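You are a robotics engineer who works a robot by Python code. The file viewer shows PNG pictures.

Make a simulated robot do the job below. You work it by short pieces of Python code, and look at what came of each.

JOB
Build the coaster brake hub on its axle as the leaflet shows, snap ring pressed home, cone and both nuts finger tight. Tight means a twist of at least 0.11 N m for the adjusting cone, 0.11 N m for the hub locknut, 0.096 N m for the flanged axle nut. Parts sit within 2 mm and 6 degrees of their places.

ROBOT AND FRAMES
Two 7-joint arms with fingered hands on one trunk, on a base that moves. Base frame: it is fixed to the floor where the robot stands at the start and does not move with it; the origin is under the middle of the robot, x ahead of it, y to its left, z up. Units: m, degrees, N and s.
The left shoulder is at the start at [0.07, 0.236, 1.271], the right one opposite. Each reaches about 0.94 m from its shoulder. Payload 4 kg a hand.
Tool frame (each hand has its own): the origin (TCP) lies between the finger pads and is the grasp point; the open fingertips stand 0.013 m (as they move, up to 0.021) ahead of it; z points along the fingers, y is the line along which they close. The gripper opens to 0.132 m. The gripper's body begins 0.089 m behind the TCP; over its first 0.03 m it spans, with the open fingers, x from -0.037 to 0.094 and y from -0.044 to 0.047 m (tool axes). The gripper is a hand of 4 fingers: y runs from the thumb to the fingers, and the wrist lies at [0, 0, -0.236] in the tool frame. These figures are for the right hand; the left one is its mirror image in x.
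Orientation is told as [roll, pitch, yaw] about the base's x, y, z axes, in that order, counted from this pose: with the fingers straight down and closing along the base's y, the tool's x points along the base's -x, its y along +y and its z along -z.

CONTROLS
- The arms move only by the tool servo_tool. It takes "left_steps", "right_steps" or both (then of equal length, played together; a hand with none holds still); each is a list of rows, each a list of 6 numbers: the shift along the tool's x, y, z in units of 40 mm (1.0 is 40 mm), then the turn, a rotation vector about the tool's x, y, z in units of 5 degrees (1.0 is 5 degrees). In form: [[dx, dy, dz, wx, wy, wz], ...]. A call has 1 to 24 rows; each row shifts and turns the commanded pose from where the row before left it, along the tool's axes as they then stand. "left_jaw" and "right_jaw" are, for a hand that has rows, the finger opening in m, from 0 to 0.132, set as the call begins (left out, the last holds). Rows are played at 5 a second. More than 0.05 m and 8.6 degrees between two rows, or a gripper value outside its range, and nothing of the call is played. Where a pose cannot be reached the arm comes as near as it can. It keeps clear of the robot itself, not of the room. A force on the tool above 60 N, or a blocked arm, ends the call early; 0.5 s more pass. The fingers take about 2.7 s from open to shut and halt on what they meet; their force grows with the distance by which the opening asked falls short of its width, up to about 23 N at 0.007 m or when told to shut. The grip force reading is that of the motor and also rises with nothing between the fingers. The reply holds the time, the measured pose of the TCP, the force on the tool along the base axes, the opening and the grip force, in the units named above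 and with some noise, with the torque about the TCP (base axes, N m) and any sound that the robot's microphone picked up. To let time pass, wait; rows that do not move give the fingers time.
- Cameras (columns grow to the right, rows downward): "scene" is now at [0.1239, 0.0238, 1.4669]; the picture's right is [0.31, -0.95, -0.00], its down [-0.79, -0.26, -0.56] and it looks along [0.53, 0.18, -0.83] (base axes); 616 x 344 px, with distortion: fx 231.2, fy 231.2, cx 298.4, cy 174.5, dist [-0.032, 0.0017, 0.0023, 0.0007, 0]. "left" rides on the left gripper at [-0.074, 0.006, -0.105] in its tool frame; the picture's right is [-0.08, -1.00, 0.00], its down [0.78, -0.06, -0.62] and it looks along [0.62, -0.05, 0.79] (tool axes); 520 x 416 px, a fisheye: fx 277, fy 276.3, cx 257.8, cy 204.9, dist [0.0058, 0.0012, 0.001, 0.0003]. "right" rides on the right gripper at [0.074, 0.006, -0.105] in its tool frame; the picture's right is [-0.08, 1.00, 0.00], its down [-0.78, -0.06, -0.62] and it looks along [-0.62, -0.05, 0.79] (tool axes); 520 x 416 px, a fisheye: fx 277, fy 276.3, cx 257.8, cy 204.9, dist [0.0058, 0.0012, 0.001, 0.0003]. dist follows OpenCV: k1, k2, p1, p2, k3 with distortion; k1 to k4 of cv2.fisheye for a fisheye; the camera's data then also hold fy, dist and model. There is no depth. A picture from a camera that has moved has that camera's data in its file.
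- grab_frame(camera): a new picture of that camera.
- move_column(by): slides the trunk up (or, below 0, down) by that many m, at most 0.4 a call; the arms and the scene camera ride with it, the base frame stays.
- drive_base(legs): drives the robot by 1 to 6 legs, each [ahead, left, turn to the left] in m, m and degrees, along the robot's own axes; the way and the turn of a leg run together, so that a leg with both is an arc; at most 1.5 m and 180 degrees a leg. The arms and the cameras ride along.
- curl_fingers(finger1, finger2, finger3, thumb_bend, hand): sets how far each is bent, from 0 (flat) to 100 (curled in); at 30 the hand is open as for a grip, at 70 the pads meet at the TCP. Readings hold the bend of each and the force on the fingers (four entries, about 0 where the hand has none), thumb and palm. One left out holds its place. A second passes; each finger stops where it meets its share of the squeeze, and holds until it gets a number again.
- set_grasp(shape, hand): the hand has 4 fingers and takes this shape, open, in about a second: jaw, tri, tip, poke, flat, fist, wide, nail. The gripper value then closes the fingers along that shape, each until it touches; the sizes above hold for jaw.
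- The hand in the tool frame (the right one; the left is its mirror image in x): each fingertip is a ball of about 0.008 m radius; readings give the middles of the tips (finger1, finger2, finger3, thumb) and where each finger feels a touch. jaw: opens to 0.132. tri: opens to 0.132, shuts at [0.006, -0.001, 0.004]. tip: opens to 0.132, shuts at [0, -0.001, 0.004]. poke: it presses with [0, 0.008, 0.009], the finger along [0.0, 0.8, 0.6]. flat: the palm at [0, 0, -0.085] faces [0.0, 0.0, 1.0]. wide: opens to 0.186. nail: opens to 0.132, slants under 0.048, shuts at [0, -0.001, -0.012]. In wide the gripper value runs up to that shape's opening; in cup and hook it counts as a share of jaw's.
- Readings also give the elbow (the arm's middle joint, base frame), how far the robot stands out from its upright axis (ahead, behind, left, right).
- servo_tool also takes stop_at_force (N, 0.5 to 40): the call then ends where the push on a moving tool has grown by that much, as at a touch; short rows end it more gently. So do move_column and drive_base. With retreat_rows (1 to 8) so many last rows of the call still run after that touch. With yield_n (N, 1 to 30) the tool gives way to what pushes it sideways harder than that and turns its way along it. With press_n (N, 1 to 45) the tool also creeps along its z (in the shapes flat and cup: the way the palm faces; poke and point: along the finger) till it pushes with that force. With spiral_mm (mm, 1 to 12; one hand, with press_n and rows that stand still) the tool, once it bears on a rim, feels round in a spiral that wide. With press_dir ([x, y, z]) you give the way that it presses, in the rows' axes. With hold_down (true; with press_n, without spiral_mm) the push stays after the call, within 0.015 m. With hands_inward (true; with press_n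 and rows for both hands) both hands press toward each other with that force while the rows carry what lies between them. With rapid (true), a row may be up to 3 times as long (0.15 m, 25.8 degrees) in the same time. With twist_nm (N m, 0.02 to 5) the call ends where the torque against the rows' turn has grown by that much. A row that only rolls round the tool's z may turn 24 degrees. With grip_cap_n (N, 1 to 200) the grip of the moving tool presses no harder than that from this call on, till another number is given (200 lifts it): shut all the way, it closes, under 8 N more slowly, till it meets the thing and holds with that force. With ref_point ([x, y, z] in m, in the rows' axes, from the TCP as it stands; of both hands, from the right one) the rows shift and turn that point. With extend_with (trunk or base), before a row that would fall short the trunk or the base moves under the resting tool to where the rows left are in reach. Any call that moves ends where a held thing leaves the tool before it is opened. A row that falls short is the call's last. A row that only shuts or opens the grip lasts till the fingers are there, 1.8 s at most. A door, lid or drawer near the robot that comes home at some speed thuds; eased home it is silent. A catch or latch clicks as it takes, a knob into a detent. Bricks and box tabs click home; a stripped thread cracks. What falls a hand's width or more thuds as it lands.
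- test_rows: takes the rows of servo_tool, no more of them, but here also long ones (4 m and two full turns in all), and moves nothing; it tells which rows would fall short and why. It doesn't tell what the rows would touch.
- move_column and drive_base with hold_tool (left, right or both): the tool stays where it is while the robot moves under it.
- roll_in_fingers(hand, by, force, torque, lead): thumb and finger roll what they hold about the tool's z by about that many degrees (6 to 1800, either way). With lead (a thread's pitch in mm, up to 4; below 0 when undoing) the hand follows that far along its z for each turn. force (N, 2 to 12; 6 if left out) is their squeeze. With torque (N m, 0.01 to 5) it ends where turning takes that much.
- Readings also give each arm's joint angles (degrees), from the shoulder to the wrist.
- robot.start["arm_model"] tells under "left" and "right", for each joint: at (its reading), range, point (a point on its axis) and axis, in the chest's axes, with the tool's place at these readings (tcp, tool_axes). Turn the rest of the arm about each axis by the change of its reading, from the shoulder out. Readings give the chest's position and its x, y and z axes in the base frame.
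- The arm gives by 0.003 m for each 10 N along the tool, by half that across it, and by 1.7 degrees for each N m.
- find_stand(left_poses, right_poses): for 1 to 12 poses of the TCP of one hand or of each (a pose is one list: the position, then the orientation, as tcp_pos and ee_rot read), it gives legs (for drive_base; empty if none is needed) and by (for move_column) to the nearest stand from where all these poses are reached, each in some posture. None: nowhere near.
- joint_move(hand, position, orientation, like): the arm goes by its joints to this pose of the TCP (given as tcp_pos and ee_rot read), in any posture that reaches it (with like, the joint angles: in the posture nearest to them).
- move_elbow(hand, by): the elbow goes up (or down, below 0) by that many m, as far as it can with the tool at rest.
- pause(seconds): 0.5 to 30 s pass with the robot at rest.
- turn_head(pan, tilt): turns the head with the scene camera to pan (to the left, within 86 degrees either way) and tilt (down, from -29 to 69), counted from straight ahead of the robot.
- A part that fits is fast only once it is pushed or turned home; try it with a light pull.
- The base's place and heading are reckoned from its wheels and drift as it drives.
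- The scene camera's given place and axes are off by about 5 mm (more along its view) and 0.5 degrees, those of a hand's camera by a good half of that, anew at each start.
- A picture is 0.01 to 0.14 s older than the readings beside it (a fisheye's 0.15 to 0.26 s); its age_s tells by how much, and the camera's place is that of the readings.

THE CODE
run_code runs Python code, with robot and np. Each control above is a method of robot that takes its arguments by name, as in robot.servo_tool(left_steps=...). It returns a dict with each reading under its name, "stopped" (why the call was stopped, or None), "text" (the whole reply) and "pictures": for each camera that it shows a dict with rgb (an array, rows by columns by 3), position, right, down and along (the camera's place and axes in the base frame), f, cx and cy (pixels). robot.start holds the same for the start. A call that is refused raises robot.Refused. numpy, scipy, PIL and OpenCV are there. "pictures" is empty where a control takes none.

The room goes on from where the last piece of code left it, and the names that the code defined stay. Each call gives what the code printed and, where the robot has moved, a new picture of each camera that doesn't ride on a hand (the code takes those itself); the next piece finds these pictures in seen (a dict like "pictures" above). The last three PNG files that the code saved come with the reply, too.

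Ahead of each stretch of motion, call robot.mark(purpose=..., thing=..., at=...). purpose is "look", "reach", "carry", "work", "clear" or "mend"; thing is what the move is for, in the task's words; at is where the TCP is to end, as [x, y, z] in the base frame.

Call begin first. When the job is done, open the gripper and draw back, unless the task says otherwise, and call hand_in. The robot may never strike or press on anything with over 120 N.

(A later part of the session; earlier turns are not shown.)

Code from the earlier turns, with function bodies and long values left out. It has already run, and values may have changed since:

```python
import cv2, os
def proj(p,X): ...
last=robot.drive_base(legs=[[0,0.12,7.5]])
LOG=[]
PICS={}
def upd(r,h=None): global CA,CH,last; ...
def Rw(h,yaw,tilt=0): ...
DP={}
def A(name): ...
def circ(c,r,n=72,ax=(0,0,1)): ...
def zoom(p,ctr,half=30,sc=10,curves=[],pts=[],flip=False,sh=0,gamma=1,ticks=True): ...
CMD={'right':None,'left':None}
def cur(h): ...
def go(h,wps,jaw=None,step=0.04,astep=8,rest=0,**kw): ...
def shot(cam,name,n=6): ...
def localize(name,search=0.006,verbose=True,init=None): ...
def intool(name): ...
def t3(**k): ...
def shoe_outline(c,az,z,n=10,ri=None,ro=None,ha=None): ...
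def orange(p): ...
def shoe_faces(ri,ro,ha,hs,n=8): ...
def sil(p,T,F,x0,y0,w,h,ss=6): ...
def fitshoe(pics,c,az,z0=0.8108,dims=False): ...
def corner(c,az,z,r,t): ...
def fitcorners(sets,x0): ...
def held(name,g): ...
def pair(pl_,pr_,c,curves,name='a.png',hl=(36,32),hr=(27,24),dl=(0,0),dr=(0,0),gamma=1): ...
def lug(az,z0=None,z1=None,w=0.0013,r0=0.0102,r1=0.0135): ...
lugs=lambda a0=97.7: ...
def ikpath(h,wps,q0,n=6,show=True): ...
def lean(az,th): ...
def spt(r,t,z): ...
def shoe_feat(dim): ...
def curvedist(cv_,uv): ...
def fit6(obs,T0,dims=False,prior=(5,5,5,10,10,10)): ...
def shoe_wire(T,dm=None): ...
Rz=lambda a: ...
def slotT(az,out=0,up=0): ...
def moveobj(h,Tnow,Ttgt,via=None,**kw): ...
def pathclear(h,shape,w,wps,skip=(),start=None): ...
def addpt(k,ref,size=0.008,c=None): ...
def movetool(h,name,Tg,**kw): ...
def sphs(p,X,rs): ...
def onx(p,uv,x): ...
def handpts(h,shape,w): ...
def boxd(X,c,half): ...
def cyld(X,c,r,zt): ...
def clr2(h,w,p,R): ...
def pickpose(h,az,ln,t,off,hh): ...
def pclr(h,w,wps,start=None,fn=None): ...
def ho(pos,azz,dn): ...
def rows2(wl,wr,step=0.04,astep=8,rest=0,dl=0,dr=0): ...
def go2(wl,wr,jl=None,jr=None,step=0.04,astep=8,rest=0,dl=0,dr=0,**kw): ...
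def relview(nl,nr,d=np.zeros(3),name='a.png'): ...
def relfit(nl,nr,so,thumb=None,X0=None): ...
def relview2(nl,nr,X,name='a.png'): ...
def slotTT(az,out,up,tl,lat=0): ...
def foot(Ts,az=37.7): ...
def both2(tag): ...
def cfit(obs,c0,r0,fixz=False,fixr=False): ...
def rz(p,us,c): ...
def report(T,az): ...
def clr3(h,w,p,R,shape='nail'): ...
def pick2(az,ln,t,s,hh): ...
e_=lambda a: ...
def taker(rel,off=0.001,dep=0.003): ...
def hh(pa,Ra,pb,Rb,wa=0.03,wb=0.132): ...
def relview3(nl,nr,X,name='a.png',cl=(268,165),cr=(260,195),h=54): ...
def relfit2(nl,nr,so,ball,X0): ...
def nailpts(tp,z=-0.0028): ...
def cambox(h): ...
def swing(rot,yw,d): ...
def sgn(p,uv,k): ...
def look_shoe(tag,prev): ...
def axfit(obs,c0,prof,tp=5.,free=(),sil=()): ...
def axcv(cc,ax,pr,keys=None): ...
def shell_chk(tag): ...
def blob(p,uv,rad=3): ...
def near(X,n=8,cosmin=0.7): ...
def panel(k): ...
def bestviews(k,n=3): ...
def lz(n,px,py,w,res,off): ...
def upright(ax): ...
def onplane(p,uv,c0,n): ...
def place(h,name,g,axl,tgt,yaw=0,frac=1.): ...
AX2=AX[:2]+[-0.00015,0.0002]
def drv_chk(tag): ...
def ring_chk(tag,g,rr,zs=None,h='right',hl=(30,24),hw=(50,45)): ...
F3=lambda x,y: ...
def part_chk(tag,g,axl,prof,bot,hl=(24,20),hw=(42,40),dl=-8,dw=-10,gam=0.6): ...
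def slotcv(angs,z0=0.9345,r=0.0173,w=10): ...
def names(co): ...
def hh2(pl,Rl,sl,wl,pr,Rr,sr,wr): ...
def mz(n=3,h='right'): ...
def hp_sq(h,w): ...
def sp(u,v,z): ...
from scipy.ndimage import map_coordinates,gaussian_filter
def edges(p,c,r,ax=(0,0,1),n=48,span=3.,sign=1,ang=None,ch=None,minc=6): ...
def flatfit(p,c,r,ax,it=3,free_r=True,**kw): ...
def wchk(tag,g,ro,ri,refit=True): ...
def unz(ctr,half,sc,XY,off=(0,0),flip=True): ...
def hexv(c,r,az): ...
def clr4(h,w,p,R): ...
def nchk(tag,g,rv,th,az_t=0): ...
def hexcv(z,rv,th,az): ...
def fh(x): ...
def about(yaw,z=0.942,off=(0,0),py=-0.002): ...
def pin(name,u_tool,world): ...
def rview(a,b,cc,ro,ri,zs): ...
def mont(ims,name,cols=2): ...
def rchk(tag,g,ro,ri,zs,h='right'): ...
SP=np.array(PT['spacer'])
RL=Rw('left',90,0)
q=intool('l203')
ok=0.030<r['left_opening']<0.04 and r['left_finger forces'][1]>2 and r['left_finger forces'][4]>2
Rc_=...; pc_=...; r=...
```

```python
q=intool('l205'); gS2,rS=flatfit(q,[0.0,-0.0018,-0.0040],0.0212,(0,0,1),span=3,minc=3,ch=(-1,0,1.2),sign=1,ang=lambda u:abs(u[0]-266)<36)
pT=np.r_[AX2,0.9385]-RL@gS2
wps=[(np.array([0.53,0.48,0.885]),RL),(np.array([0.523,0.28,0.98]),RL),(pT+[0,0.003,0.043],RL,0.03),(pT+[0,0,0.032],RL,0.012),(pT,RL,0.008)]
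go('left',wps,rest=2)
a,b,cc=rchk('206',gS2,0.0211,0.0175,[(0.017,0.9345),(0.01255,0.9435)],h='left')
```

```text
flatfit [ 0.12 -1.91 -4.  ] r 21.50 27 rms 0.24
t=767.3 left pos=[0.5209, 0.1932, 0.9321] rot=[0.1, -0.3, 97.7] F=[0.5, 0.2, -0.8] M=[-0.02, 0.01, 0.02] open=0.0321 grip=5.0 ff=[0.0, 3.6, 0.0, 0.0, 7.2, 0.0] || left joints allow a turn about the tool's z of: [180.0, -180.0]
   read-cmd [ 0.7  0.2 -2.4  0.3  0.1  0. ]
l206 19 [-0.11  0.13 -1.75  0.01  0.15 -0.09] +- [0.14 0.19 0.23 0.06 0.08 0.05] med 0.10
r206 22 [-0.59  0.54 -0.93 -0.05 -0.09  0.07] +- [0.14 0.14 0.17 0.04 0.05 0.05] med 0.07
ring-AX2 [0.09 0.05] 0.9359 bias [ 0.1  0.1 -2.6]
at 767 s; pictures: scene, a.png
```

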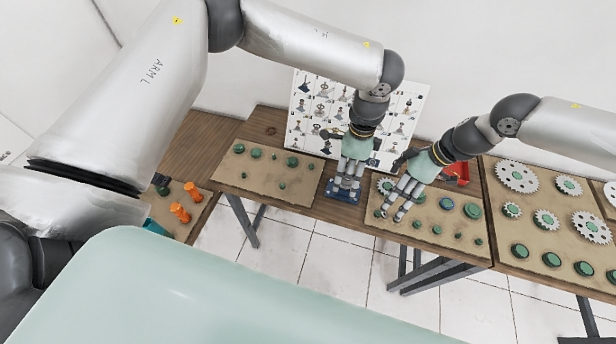

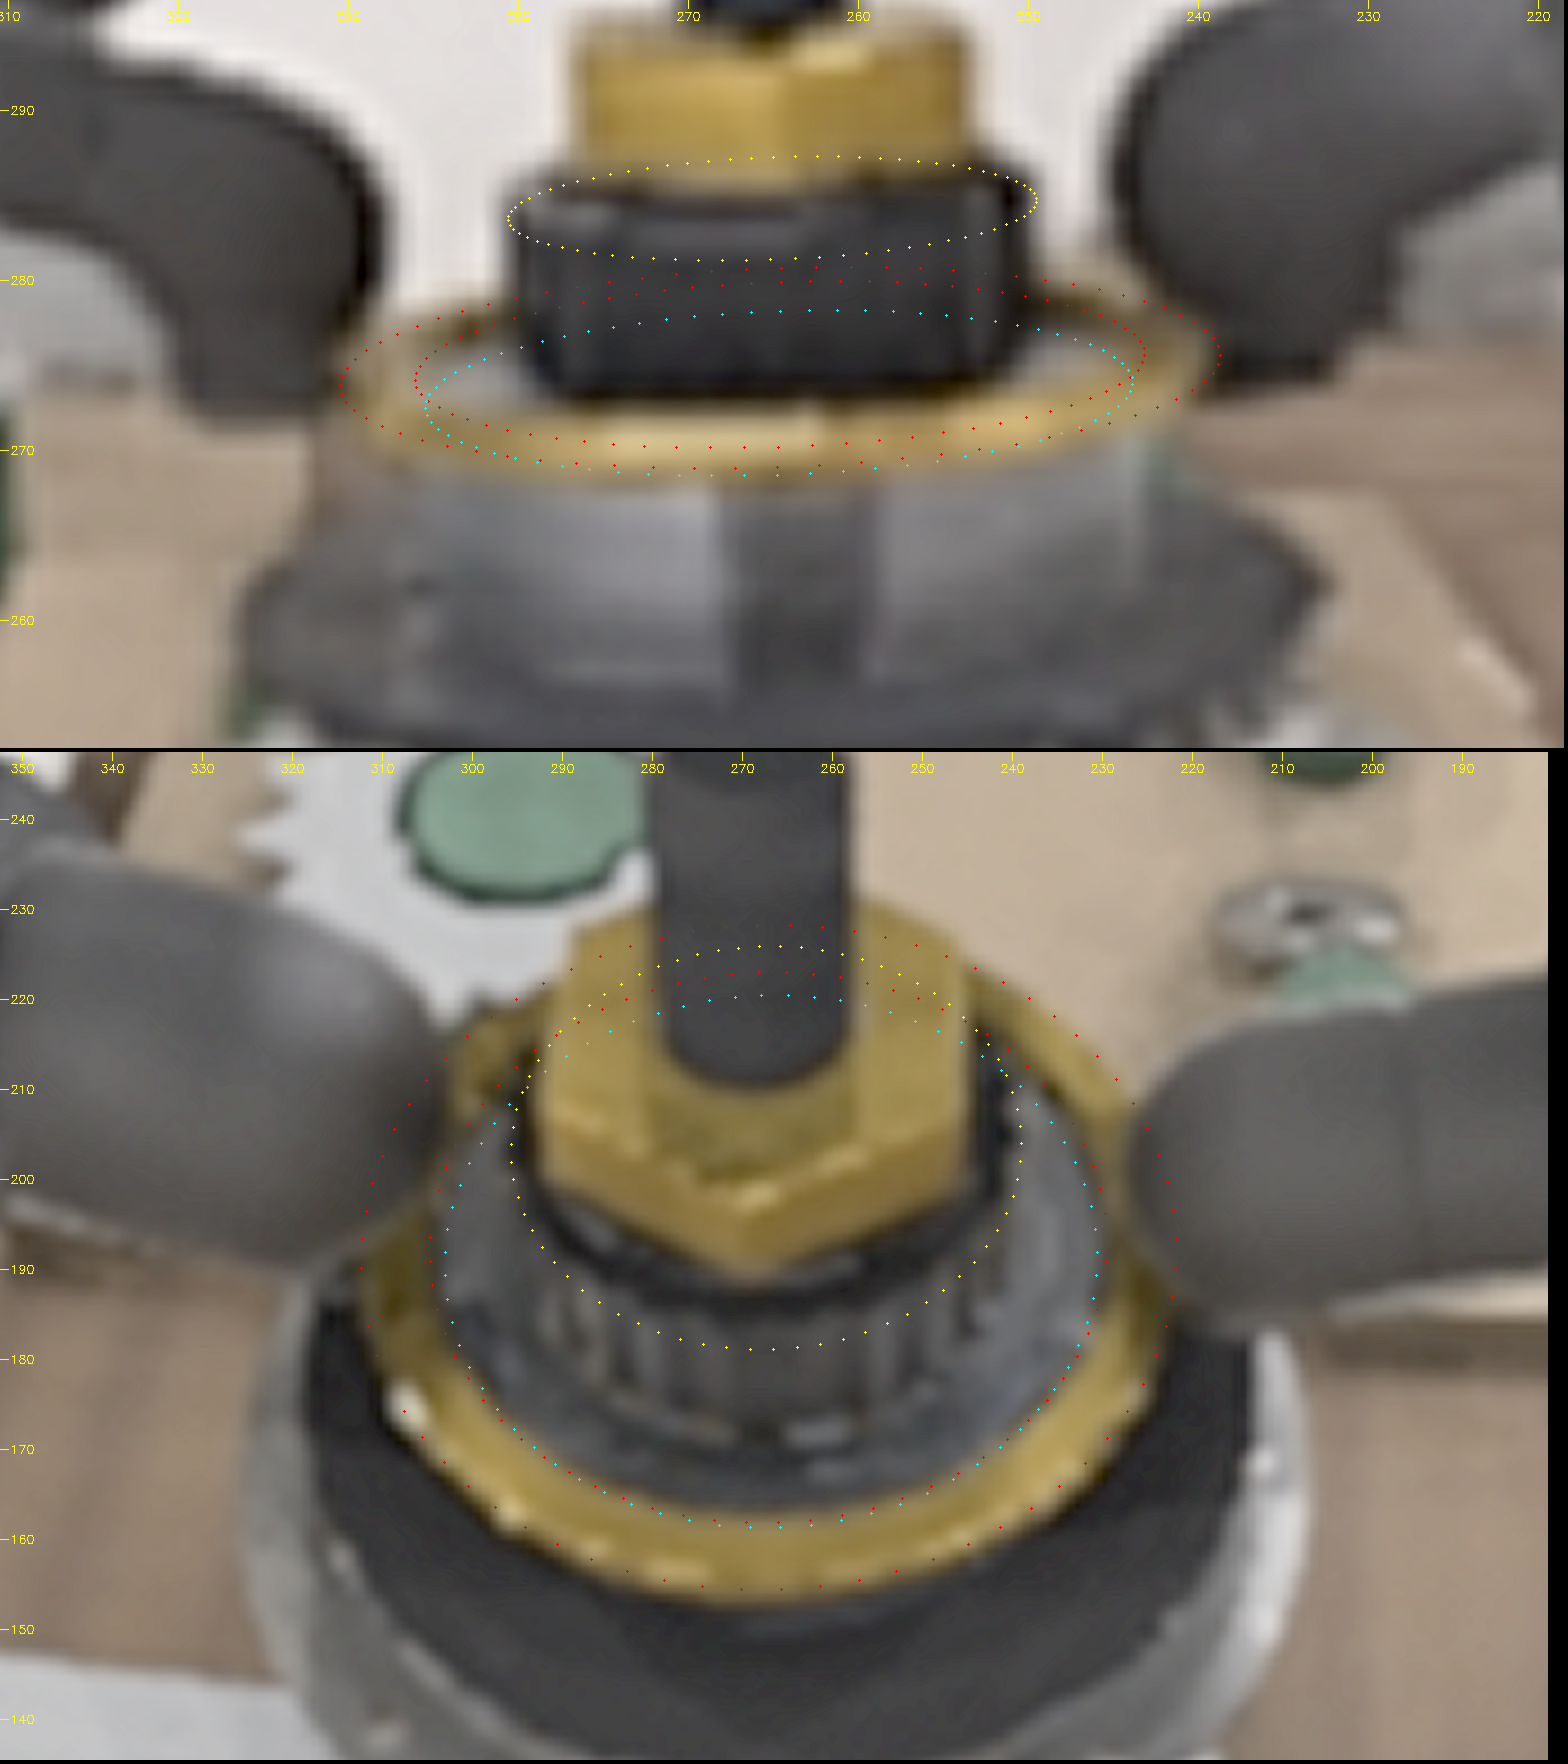

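```python
pc_,Rc_=cur('left')
r=go('left',[(pc_+[0,-0.0001,-0.004],Rc_,0.0014),(pc_+[0,-0.0001,-0.014],Rc_,0.0017)],stop_at_force=2.5)
a,b,cc=rchk('207',gS2,0.0211,0.0175,[(0.017,0.9345),(0.0264,0.9245)],h='left')
```

```text
t=768.7 left pos=[0.5188, 0.1919, 0.9298] rot=[0.1, -0.3, 97.7] F=[-0.1, -0.9, 0.1] M=[0.05, 0.02, 0.01] open=0.0321 grip=4.8 ff=[0.1, 4.4, 0.0, 0.1, 8.0, 0.1] STOPPED: stopped in row 5 (left hand): the force on the tool changed by as much as was asked; the commanded pose now lies on the row's line, as far along as the tool got || left joints allow a turn about the tool's z of: [180.0, -180.0] | stopped in row 5 (left hand): the force on the tool changed by as much as was asked; the commanded pose now lies on the row's line, as far along as the tool got
l207 17 [ 1.27  1.3  -0.52 -0.1  -0.01 -0.07] +- [0.15 0.2  0.26 0.07 0.09 0.06] med 0.09
r207 22 [-0.45  0.58 -1.04 -0.07 -0.07  0.07] +- [0.14 0.14 0.17 0.04 0.05 0.05] med 0.05
ring-AX2 [0.17 0.32] 0.9333 bias [ 1.5  1.4 -0.5]
at 769 s; pictures: scene, a.png
```

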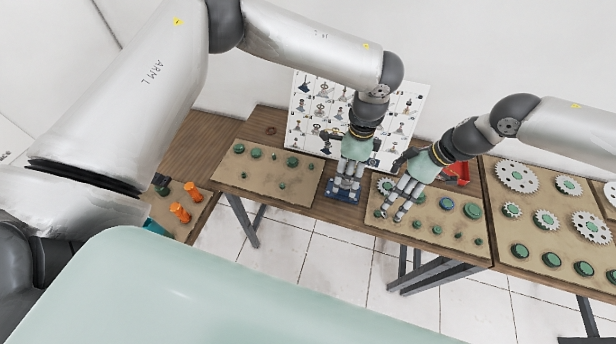

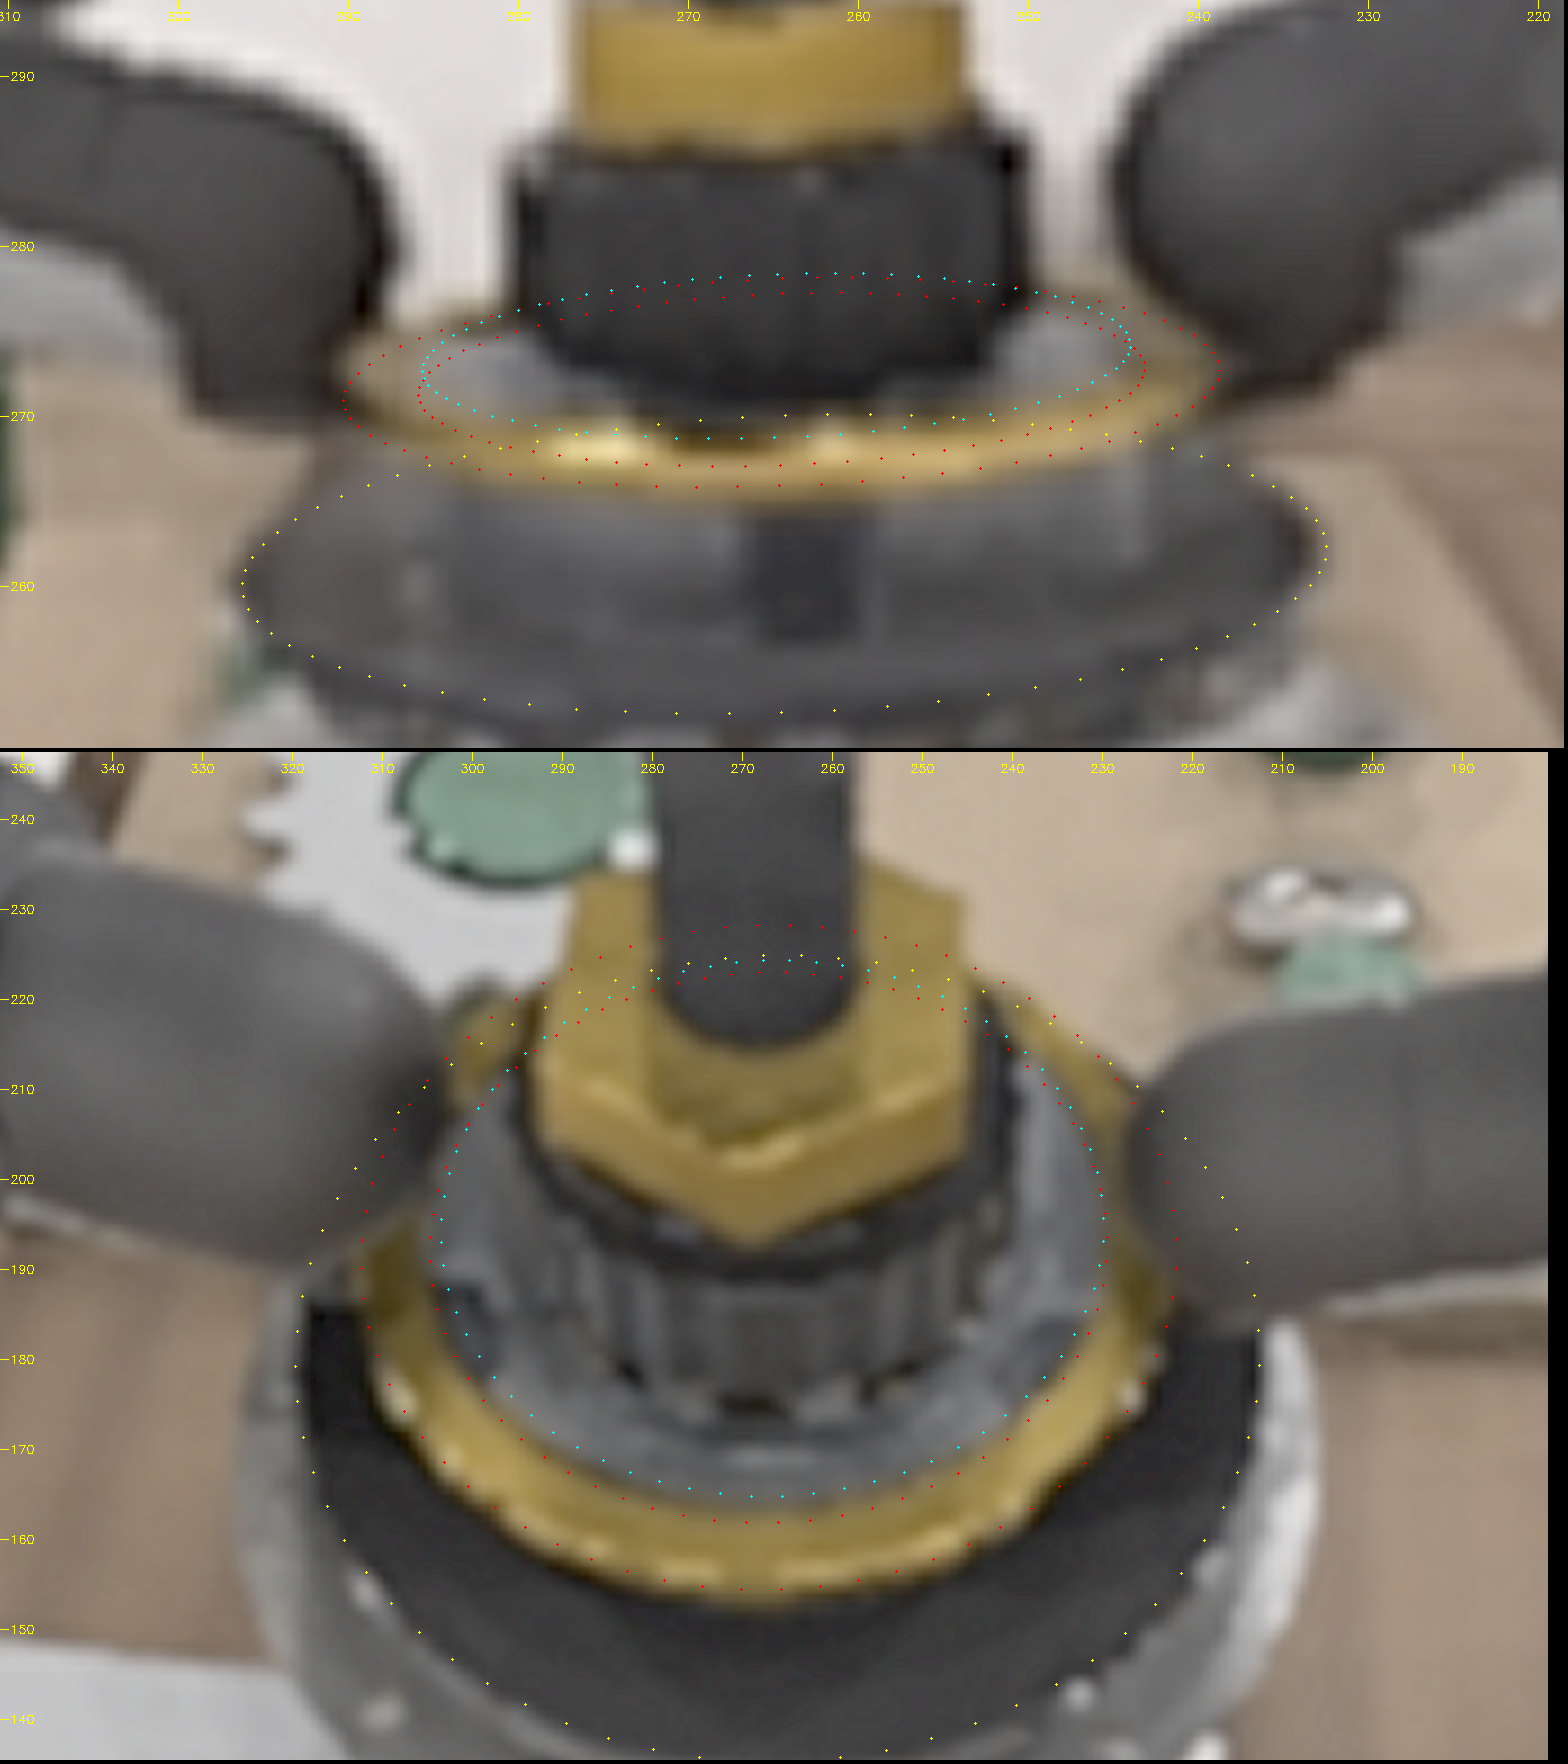

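```python
pc_,Rc_=cur('left')
r=go('left',[(pc_+[0,-0.0002,-0.011],Rc_,0.0014)],stop_at_force=4)
a,b,cc=rchk('208',gS2,0.0211,0.0175,[(0.017,0.9345),(0.0264,0.9245)],h='left')
```

```text
t=770.9 left pos=[0.5204, 0.1923, 0.9224] rot=[0.1, -0.3, 97.7] F=[1.2, -2.3, 0.3] M=[-0.01, -0.03, -0.03] open=0.0331 grip=4.8 ff=[0.0, 4.0, 0.0, 0.0, 11.5, 0.0] STOPPED: stopped in row 8 (left hand): the force on the tool changed by as much as was asked; the commanded pose now lies on the row's line, as far along as the tool got || left joints allow a turn about the tool's z of: [180.0, -190.0] | stopped in row 8 (left hand): the force on the tool changed by as much as was asked; the commanded pose now lies on the row's line, as far along as the tool got
l208 15 [-0.19  1.04 -1.29 -0.09 -0.06 -0.05] +- [0.14 0.2  0.27 0.07 0.09 0.05] med 0.08
r208 22 [-0.63  0.42 -1.06 -0.06 -0.08  0.07] +- [0.15 0.14 0.17 0.04 0.05 0.05] med 0.06
ring-AX2 [-0.18  0.39] 0.925 bias [-0.4  1.1 -1.4]
at 771 s; pictures: scene, a.png
```

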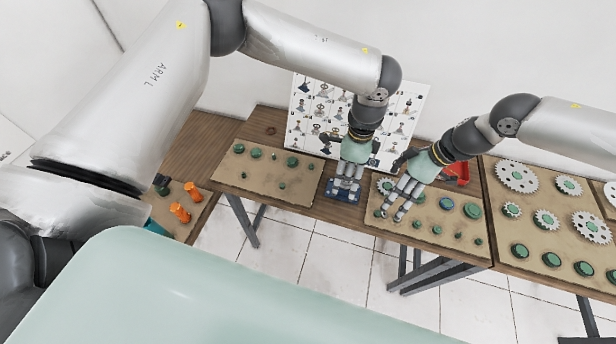

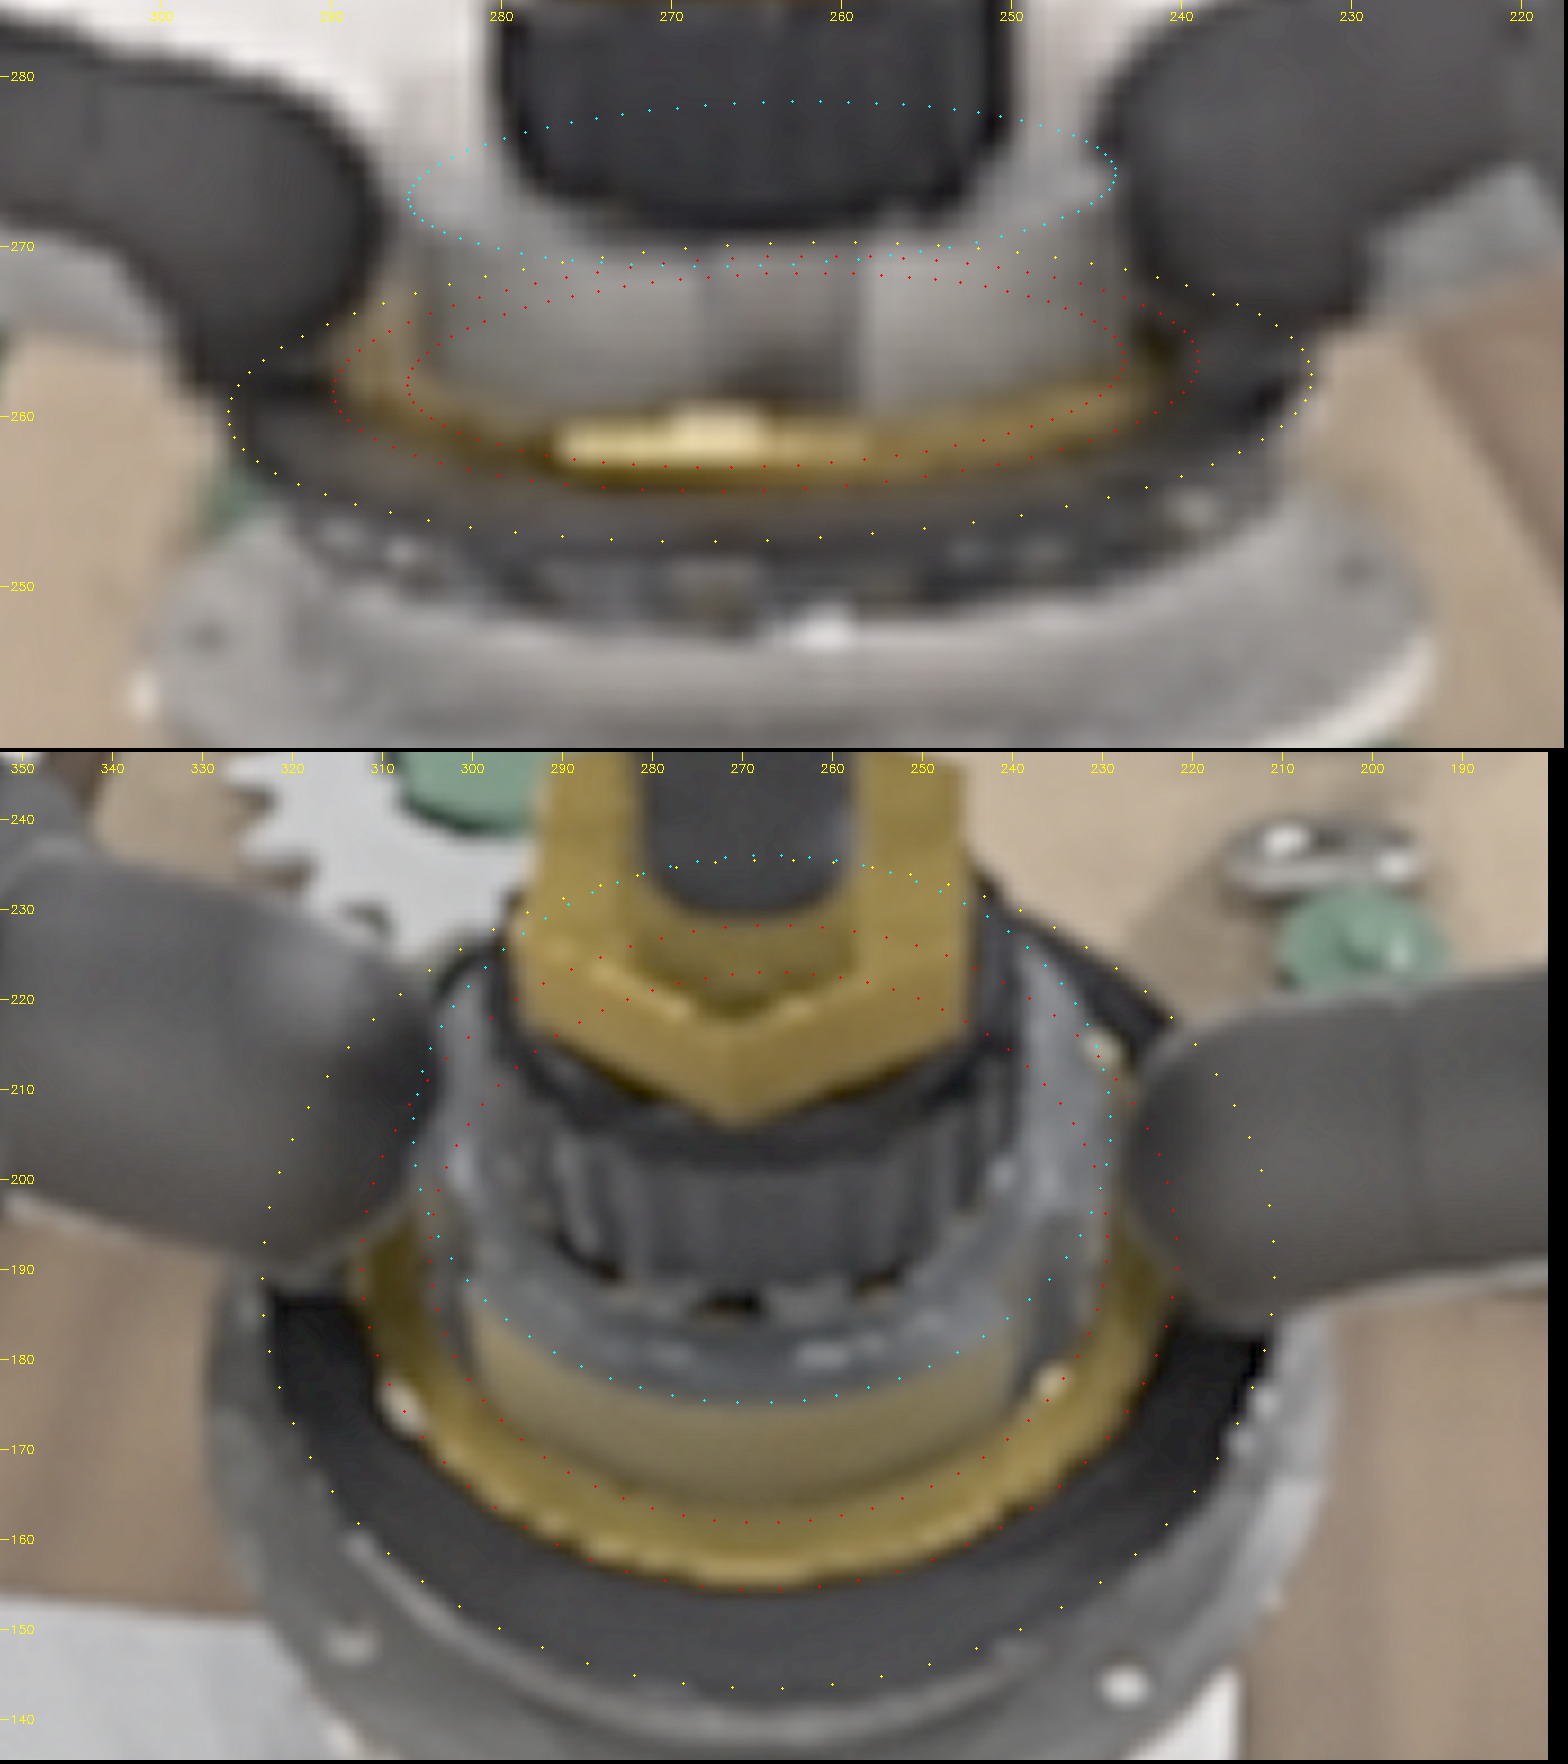

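```python
poL=np.array([0.499,0.332,0.927]); RoL=Rw('left',102,24)
robot.mark(purpose='clear',thing='brass spacer ring',at=[float(v) for v in poL])
r=upd(robot.servo_tool(left_steps=[[0,0,-0.0006/0.04,0,0,0]]+[[0.]*6]*2,left_jaw=0.046),'left'); CMD['left']=None
pc_,Rc_=cur('left')
go('left',[(pc_+[0,0,0.012],Rc_,0.006),(pc_+[-0.005,0.04,0.015],RL,0.02)])
go('left',[(poL,RoL,0.03)],jaw=0.1,rest=2)
shot('left','l209'); a=localize('l209',init=DP['l201']); shot('right','r209'); b=localize('r209',init=DP['r208'])
cv_=[circ(np.r_[AX2,0.926],0.0211),circ(np.r_[AX2,0.9345],0.017),circ(np.r_[AX2,0.9245],0.0264)]
mont([zoom(a,proj(a,np.r_[AX2,0.93]),(40,26),12,cv_,flip=True,sh=.5,gamma=.7),zoom(b,proj(b,np.r_[AX2,0.93]),(40,26),12,cv_,flip=True,sh=.5,gamma=.7)],'a.png')
SK=np.array([0.5848,0.0658,0.829]); c_list=[]
for n_ in PICS:
    p=PICS[n_]
    if p.get('cam') in('left','right') and n_ in DP and np.any(DP[n_]):
        d=np.linalg.norm(p['position']-SK); u=proj(A(n_),SK)
        if d<0.26 and 60<u[0]<460 and 50<u[1]<360: c_list.append((round(d,3),n_,u.round()))
c_list=sorted(c_list,key=lambda x:x[0]); print([(x[1],x[0]) for x in c_list[:24]])
mont([zoom(A(n_),proj(A(n_),SK),(60,50),4,[circ(SK,0.0365)],flip=True,sh=.5,ticks=False) for n_ in [x[1] for x in c_list[:16]]],'b.png',cols=4)
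```

```text
t=772.8 left pos=[0.5195, 0.1938, 0.922] rot=[0.1, -0.3, 97.7] F=[1.5, 0.0, 0.6] M=[-0.02, 0.01, 0.0] open=0.0477 grip=0.2 ff=[0.0, 0.0, 0.0, 0.0, 1.7, 0.1] || left joints allow a turn about the tool's z of: [180.0, -180.0]
t=774.5 left pos=[0.5152, 0.234, 0.9379] rot=[0.1, -0.3, 97.7] F=[-0.5, -0.9, 0.0] M=[0.01, 0.0, -0.04] open=0.0434 grip=0.1 ff=[0.1, 0.0, 0.0, 0.0, 0.0, 0.0] || left joints allow a turn about the tool's z of: [180.0, -190.0]
   read-cmd [0.7 0.2 0.9 0.3 0.1 0. ]
t=776.7 left pos=[0.4994, 0.3308, 0.9272] rot=[-0.1, 24.0, 109.7] F=[-0.2, -0.2, -0.1] M=[-0.04, 0.02, 0.01] open=0.0983 grip=0.1 ff=[0.0, 0.0, 0.0, 0.0, 0.0, 0.0] || left joints allow a turn about the tool's z of: [160.0, -190.0]
   read-cmd [ 0.4 -1.2  0.2  0.  -0.1  0. ]
l209 31 [ 0.28  0.87 -0.21 -0.05  0.03 -0.09] +- [0.18 0.13 0.18 0.03 0.04 0.04] med 0.20
r209 21 [-0.99  1.01 -0.74 -0.04 -0.07  0.12] +- [0.15 0.15 0.19 0.04 0.05 0.05] med 0.05
[('l93', np.float64(0.095)), ('l92', np.float64(0.119)), ('r174', np.float64(0.183)), ('ax2', np.float64(0.197)), ('ax2b', np.float64(0.197)), ('r4', np.float64(0.197)), ('r5', np.float64(0.197)), ('r6', np.float64(0.197)), ('r7', np.float64(0.197)), ('r16', np.float64(0.197)), ('r17', np.float64(0.197)), ('r18', np.float64(0.197)), ('r19', np.float64(0.197)), ('r20', np.float64(0.197)), ('r24', np.float64(0.197)), ('r25', np.float64(0.197)), ('r26', np.float64(0.197)), ('r30', np.float64(0.197)), ('r31', np.float64(0.197)), ('r32', np.float64(0.197)), ('r33', np.float64(0.197)), ('r34', np.float64(0.197)), ('r35', np.float64(0.197)), ('r36', np.float64(0.197))]
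at 777 s; pictures: scene, a.png, b.png
```

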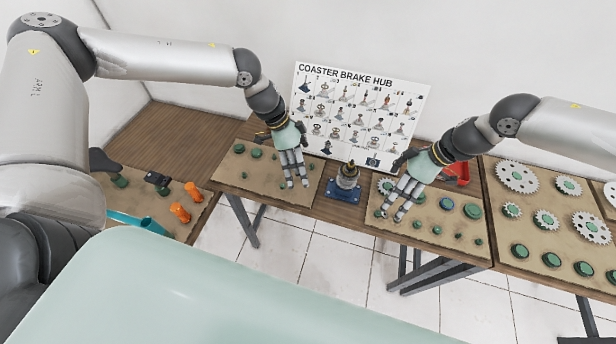

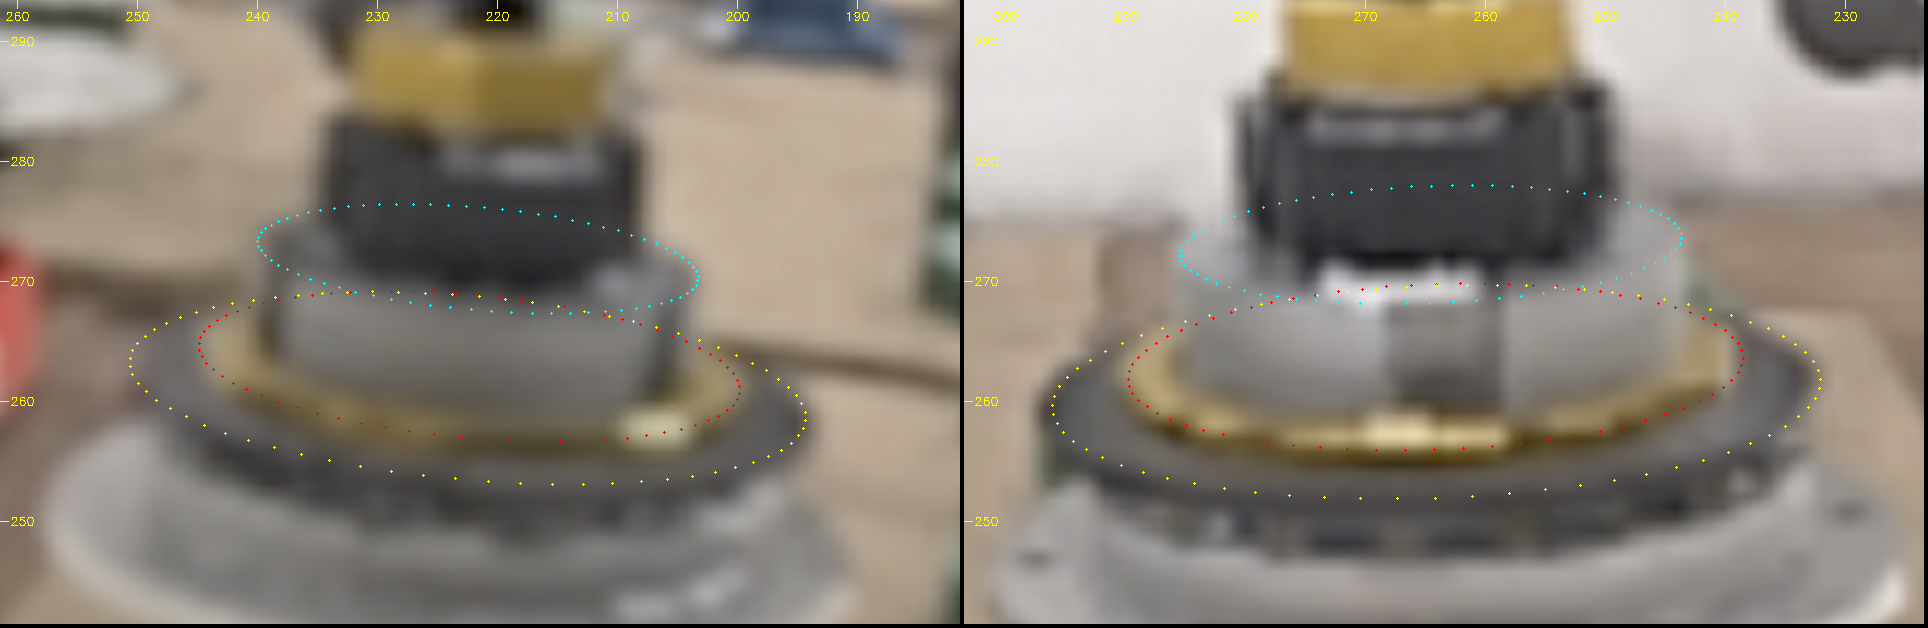

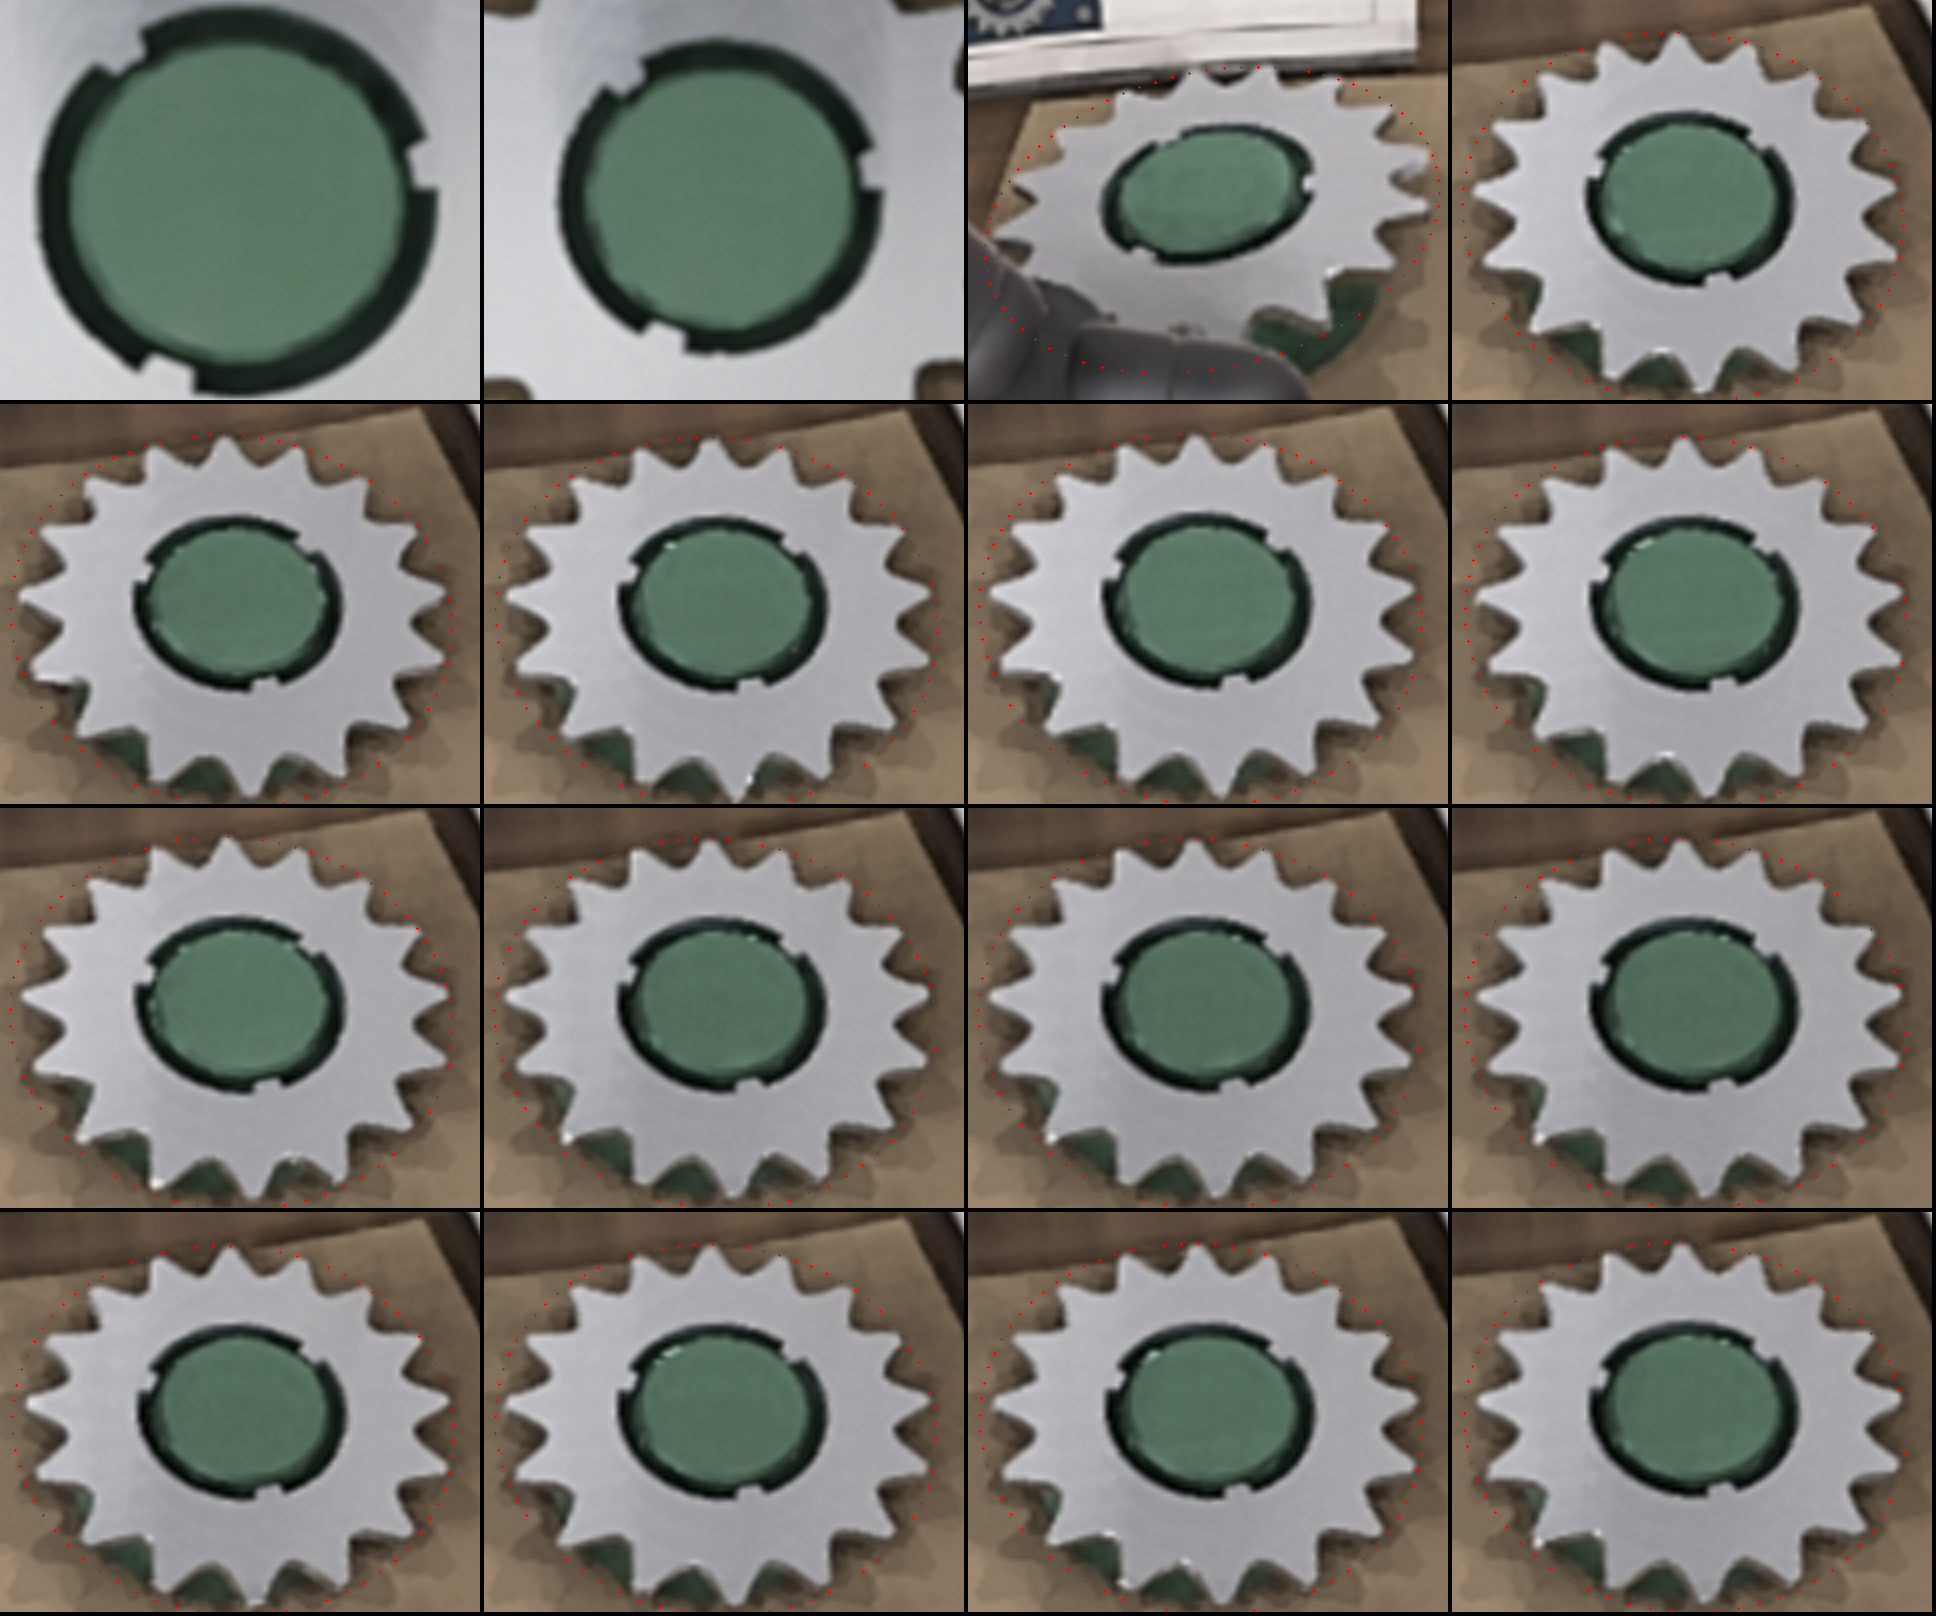

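```python
def topview(p,c,half=0.042,n=560,Rr=np.eye(3)):
    s=np.linspace(-half,half,n); U,V=np.meshgrid(s,s); X_=np.array(c)+np.stack([U.ravel(),-V.ravel(),0*U.ravel()],1)@Rr.T
    uv=proj(p,X_).astype(np.float32); return cv2.remap(p['rgb'],uv[:,0].reshape(n,n),uv[:,1].reshape(n,n),cv2.INTER_CUBIC)
def polar(p,c,rs,az,Rr=np.eye(3)):
    g=p['rgb'].astype(float).mean(2); X_=np.array(c)+(rs[:,None,None]*np.stack([np.cos(np.radians(az)),np.sin(np.radians(az)),0*az],1)[None]).reshape(-1,3)@Rr.T
    uv=proj(p,X_); return map_coordinates(g,[uv[:,1],uv[:,0]],order=1,mode='nearest').reshape(len(rs),len(az))
def phase(p,c,r0,r1,k,Rr=np.eye(3)):
    az=np.arange(0,360,0.5); v=polar(p,c,np.linspace(r0,r1,5),az,Rr).mean(0); return (np.degrees(np.angle((v*np.exp(1j*k*np.radians(az))).sum()))/k)%(360/k)
def tabs(p,c,r0=0.0158,r1=0.0168,Rr=np.eye(3)):
    az=np.arange(0,360,0.5); v=polar(p,c,np.linspace(r0,r1,4),az,Rr).mean(0); th=(np.percentile(v,25)+np.percentile(v,96))/2; m=v>th; o=[]
    st=np.where(m&~np.roll(m,1))[0]
    for s in st:
        n=0
        while m[(s+n)%720] and n<720: n+=1
        if n>8: o.append((round((az[s]+n/4-.25)%360,1),n/2))
    return o
vs=[b,A('r174'),A('l92'),A('l93')]
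for z in (0.8245,0.826,0.8275):
    print(z)
    for p in vs: c_,r_h=flatfit(p,np.r_[SK[:2],z],0.0177,(0,0,1),span=4,minc=10,sign=1)
```

```text
0.8245
flatfit [586.5   69.05 824.5 ] r 17.90 48 rms 0.62
flatfit [591.86  68.49 824.5 ] r 18.14 48 rms 0.65
flatfit [585.13  66.45 824.5 ] r 18.08 44 rms 0.09
flatfit [585.44  66.36 824.5 ] r 18.35 45 rms 0.06
0.826
flatfit [586.11  68.17 826.  ] r 17.74 48 rms 0.61
flatfit [590.13  67.79 826.  ] r 17.91 48 rms 0.64
flatfit [585.02  66.26 826.  ] r 17.87 44 rms 0.09
flatfit [585.31  66.16 826.  ] r 18.08 45 rms 0.06
0.8275
flatfit [585.72  67.28 827.5 ] r 17.58 48 rms 0.61
flatfit [588.38  67.09 827.5 ] r 17.67 48 rms 0.63
flatfit [584.9   66.07 827.5 ] r 17.65 44 rms 0.09
flatfit [585.17  65.96 827.5 ] r 17.80 45 rms 0.06
at 777 s; pictures: none, as the robot has not moved
```

```python
ims=[]
for p in vs:
    c_,r_h=flatfit(p,np.r_[SK[:2],0.829],0.0175,(0,0,1),span=3,minc=10,sign=1)
    print('tabs',tabs(p,c_),'teeth',round(phase(p,c_,0.031,0.034,18),1)); ims.append(topview(p,c_,n=480))
SK=np.array([0.5850,0.0660,0.829])
# driver's top seen from the hand cameras
for n_ in ('r201','l208','r161','r163'):
    ims.append((255*(topview(A(n_),np.r_[AX2,0.9348],half=0.024,n=480)/255.)**0.7).astype(np.uint8))
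    im=ims[-1]
    for an in (277.7,37.7,157.7):
        for s_ in (-10,10):
            e=e_(an+s_); cv2.line(im,(int(239.5+e[0]*135),int(239.5-e[1]*135)),(int(239.5+e[0]*195),int(239.5-e[1]*195)),(255,0,0),1)
    cv2.circle(im,(240,240),170,(0,255,255),1)
mont(ims,'a.png',cols=4)
```

```text
flatfit [585.31  66.41 829.  ] r 17.42 45 rms 0.39
tabs [(np.float64(37.5), 14.5), (np.float64(157.8), 16.0), (np.float64(278.0), 14.5)] teeth 16.9
flatfit [586.65  66.35 829.  ] r 17.45 45 rms 0.46
tabs [(np.float64(38.5), 17.5), (np.float64(157.8), 14.0), (np.float64(278.5), 16.5)] teeth 2.7
flatfit [584.78  65.88 829.  ] r 17.43 45 rms 0.09
tabs [(np.float64(37.5), 14.5), (np.float64(158.2), 14.0), (np.float64(277.8), 15.0)] teeth 0.7
flatfit [585.03  65.77 829.  ] r 17.53 45 rms 0.06
tabs [(np.float64(37.8), 14.0), (np.float64(158.2), 14.0), (np.float64(277.2), 15.0)] teeth 0.8
at 777 s; pictures: a.png
```

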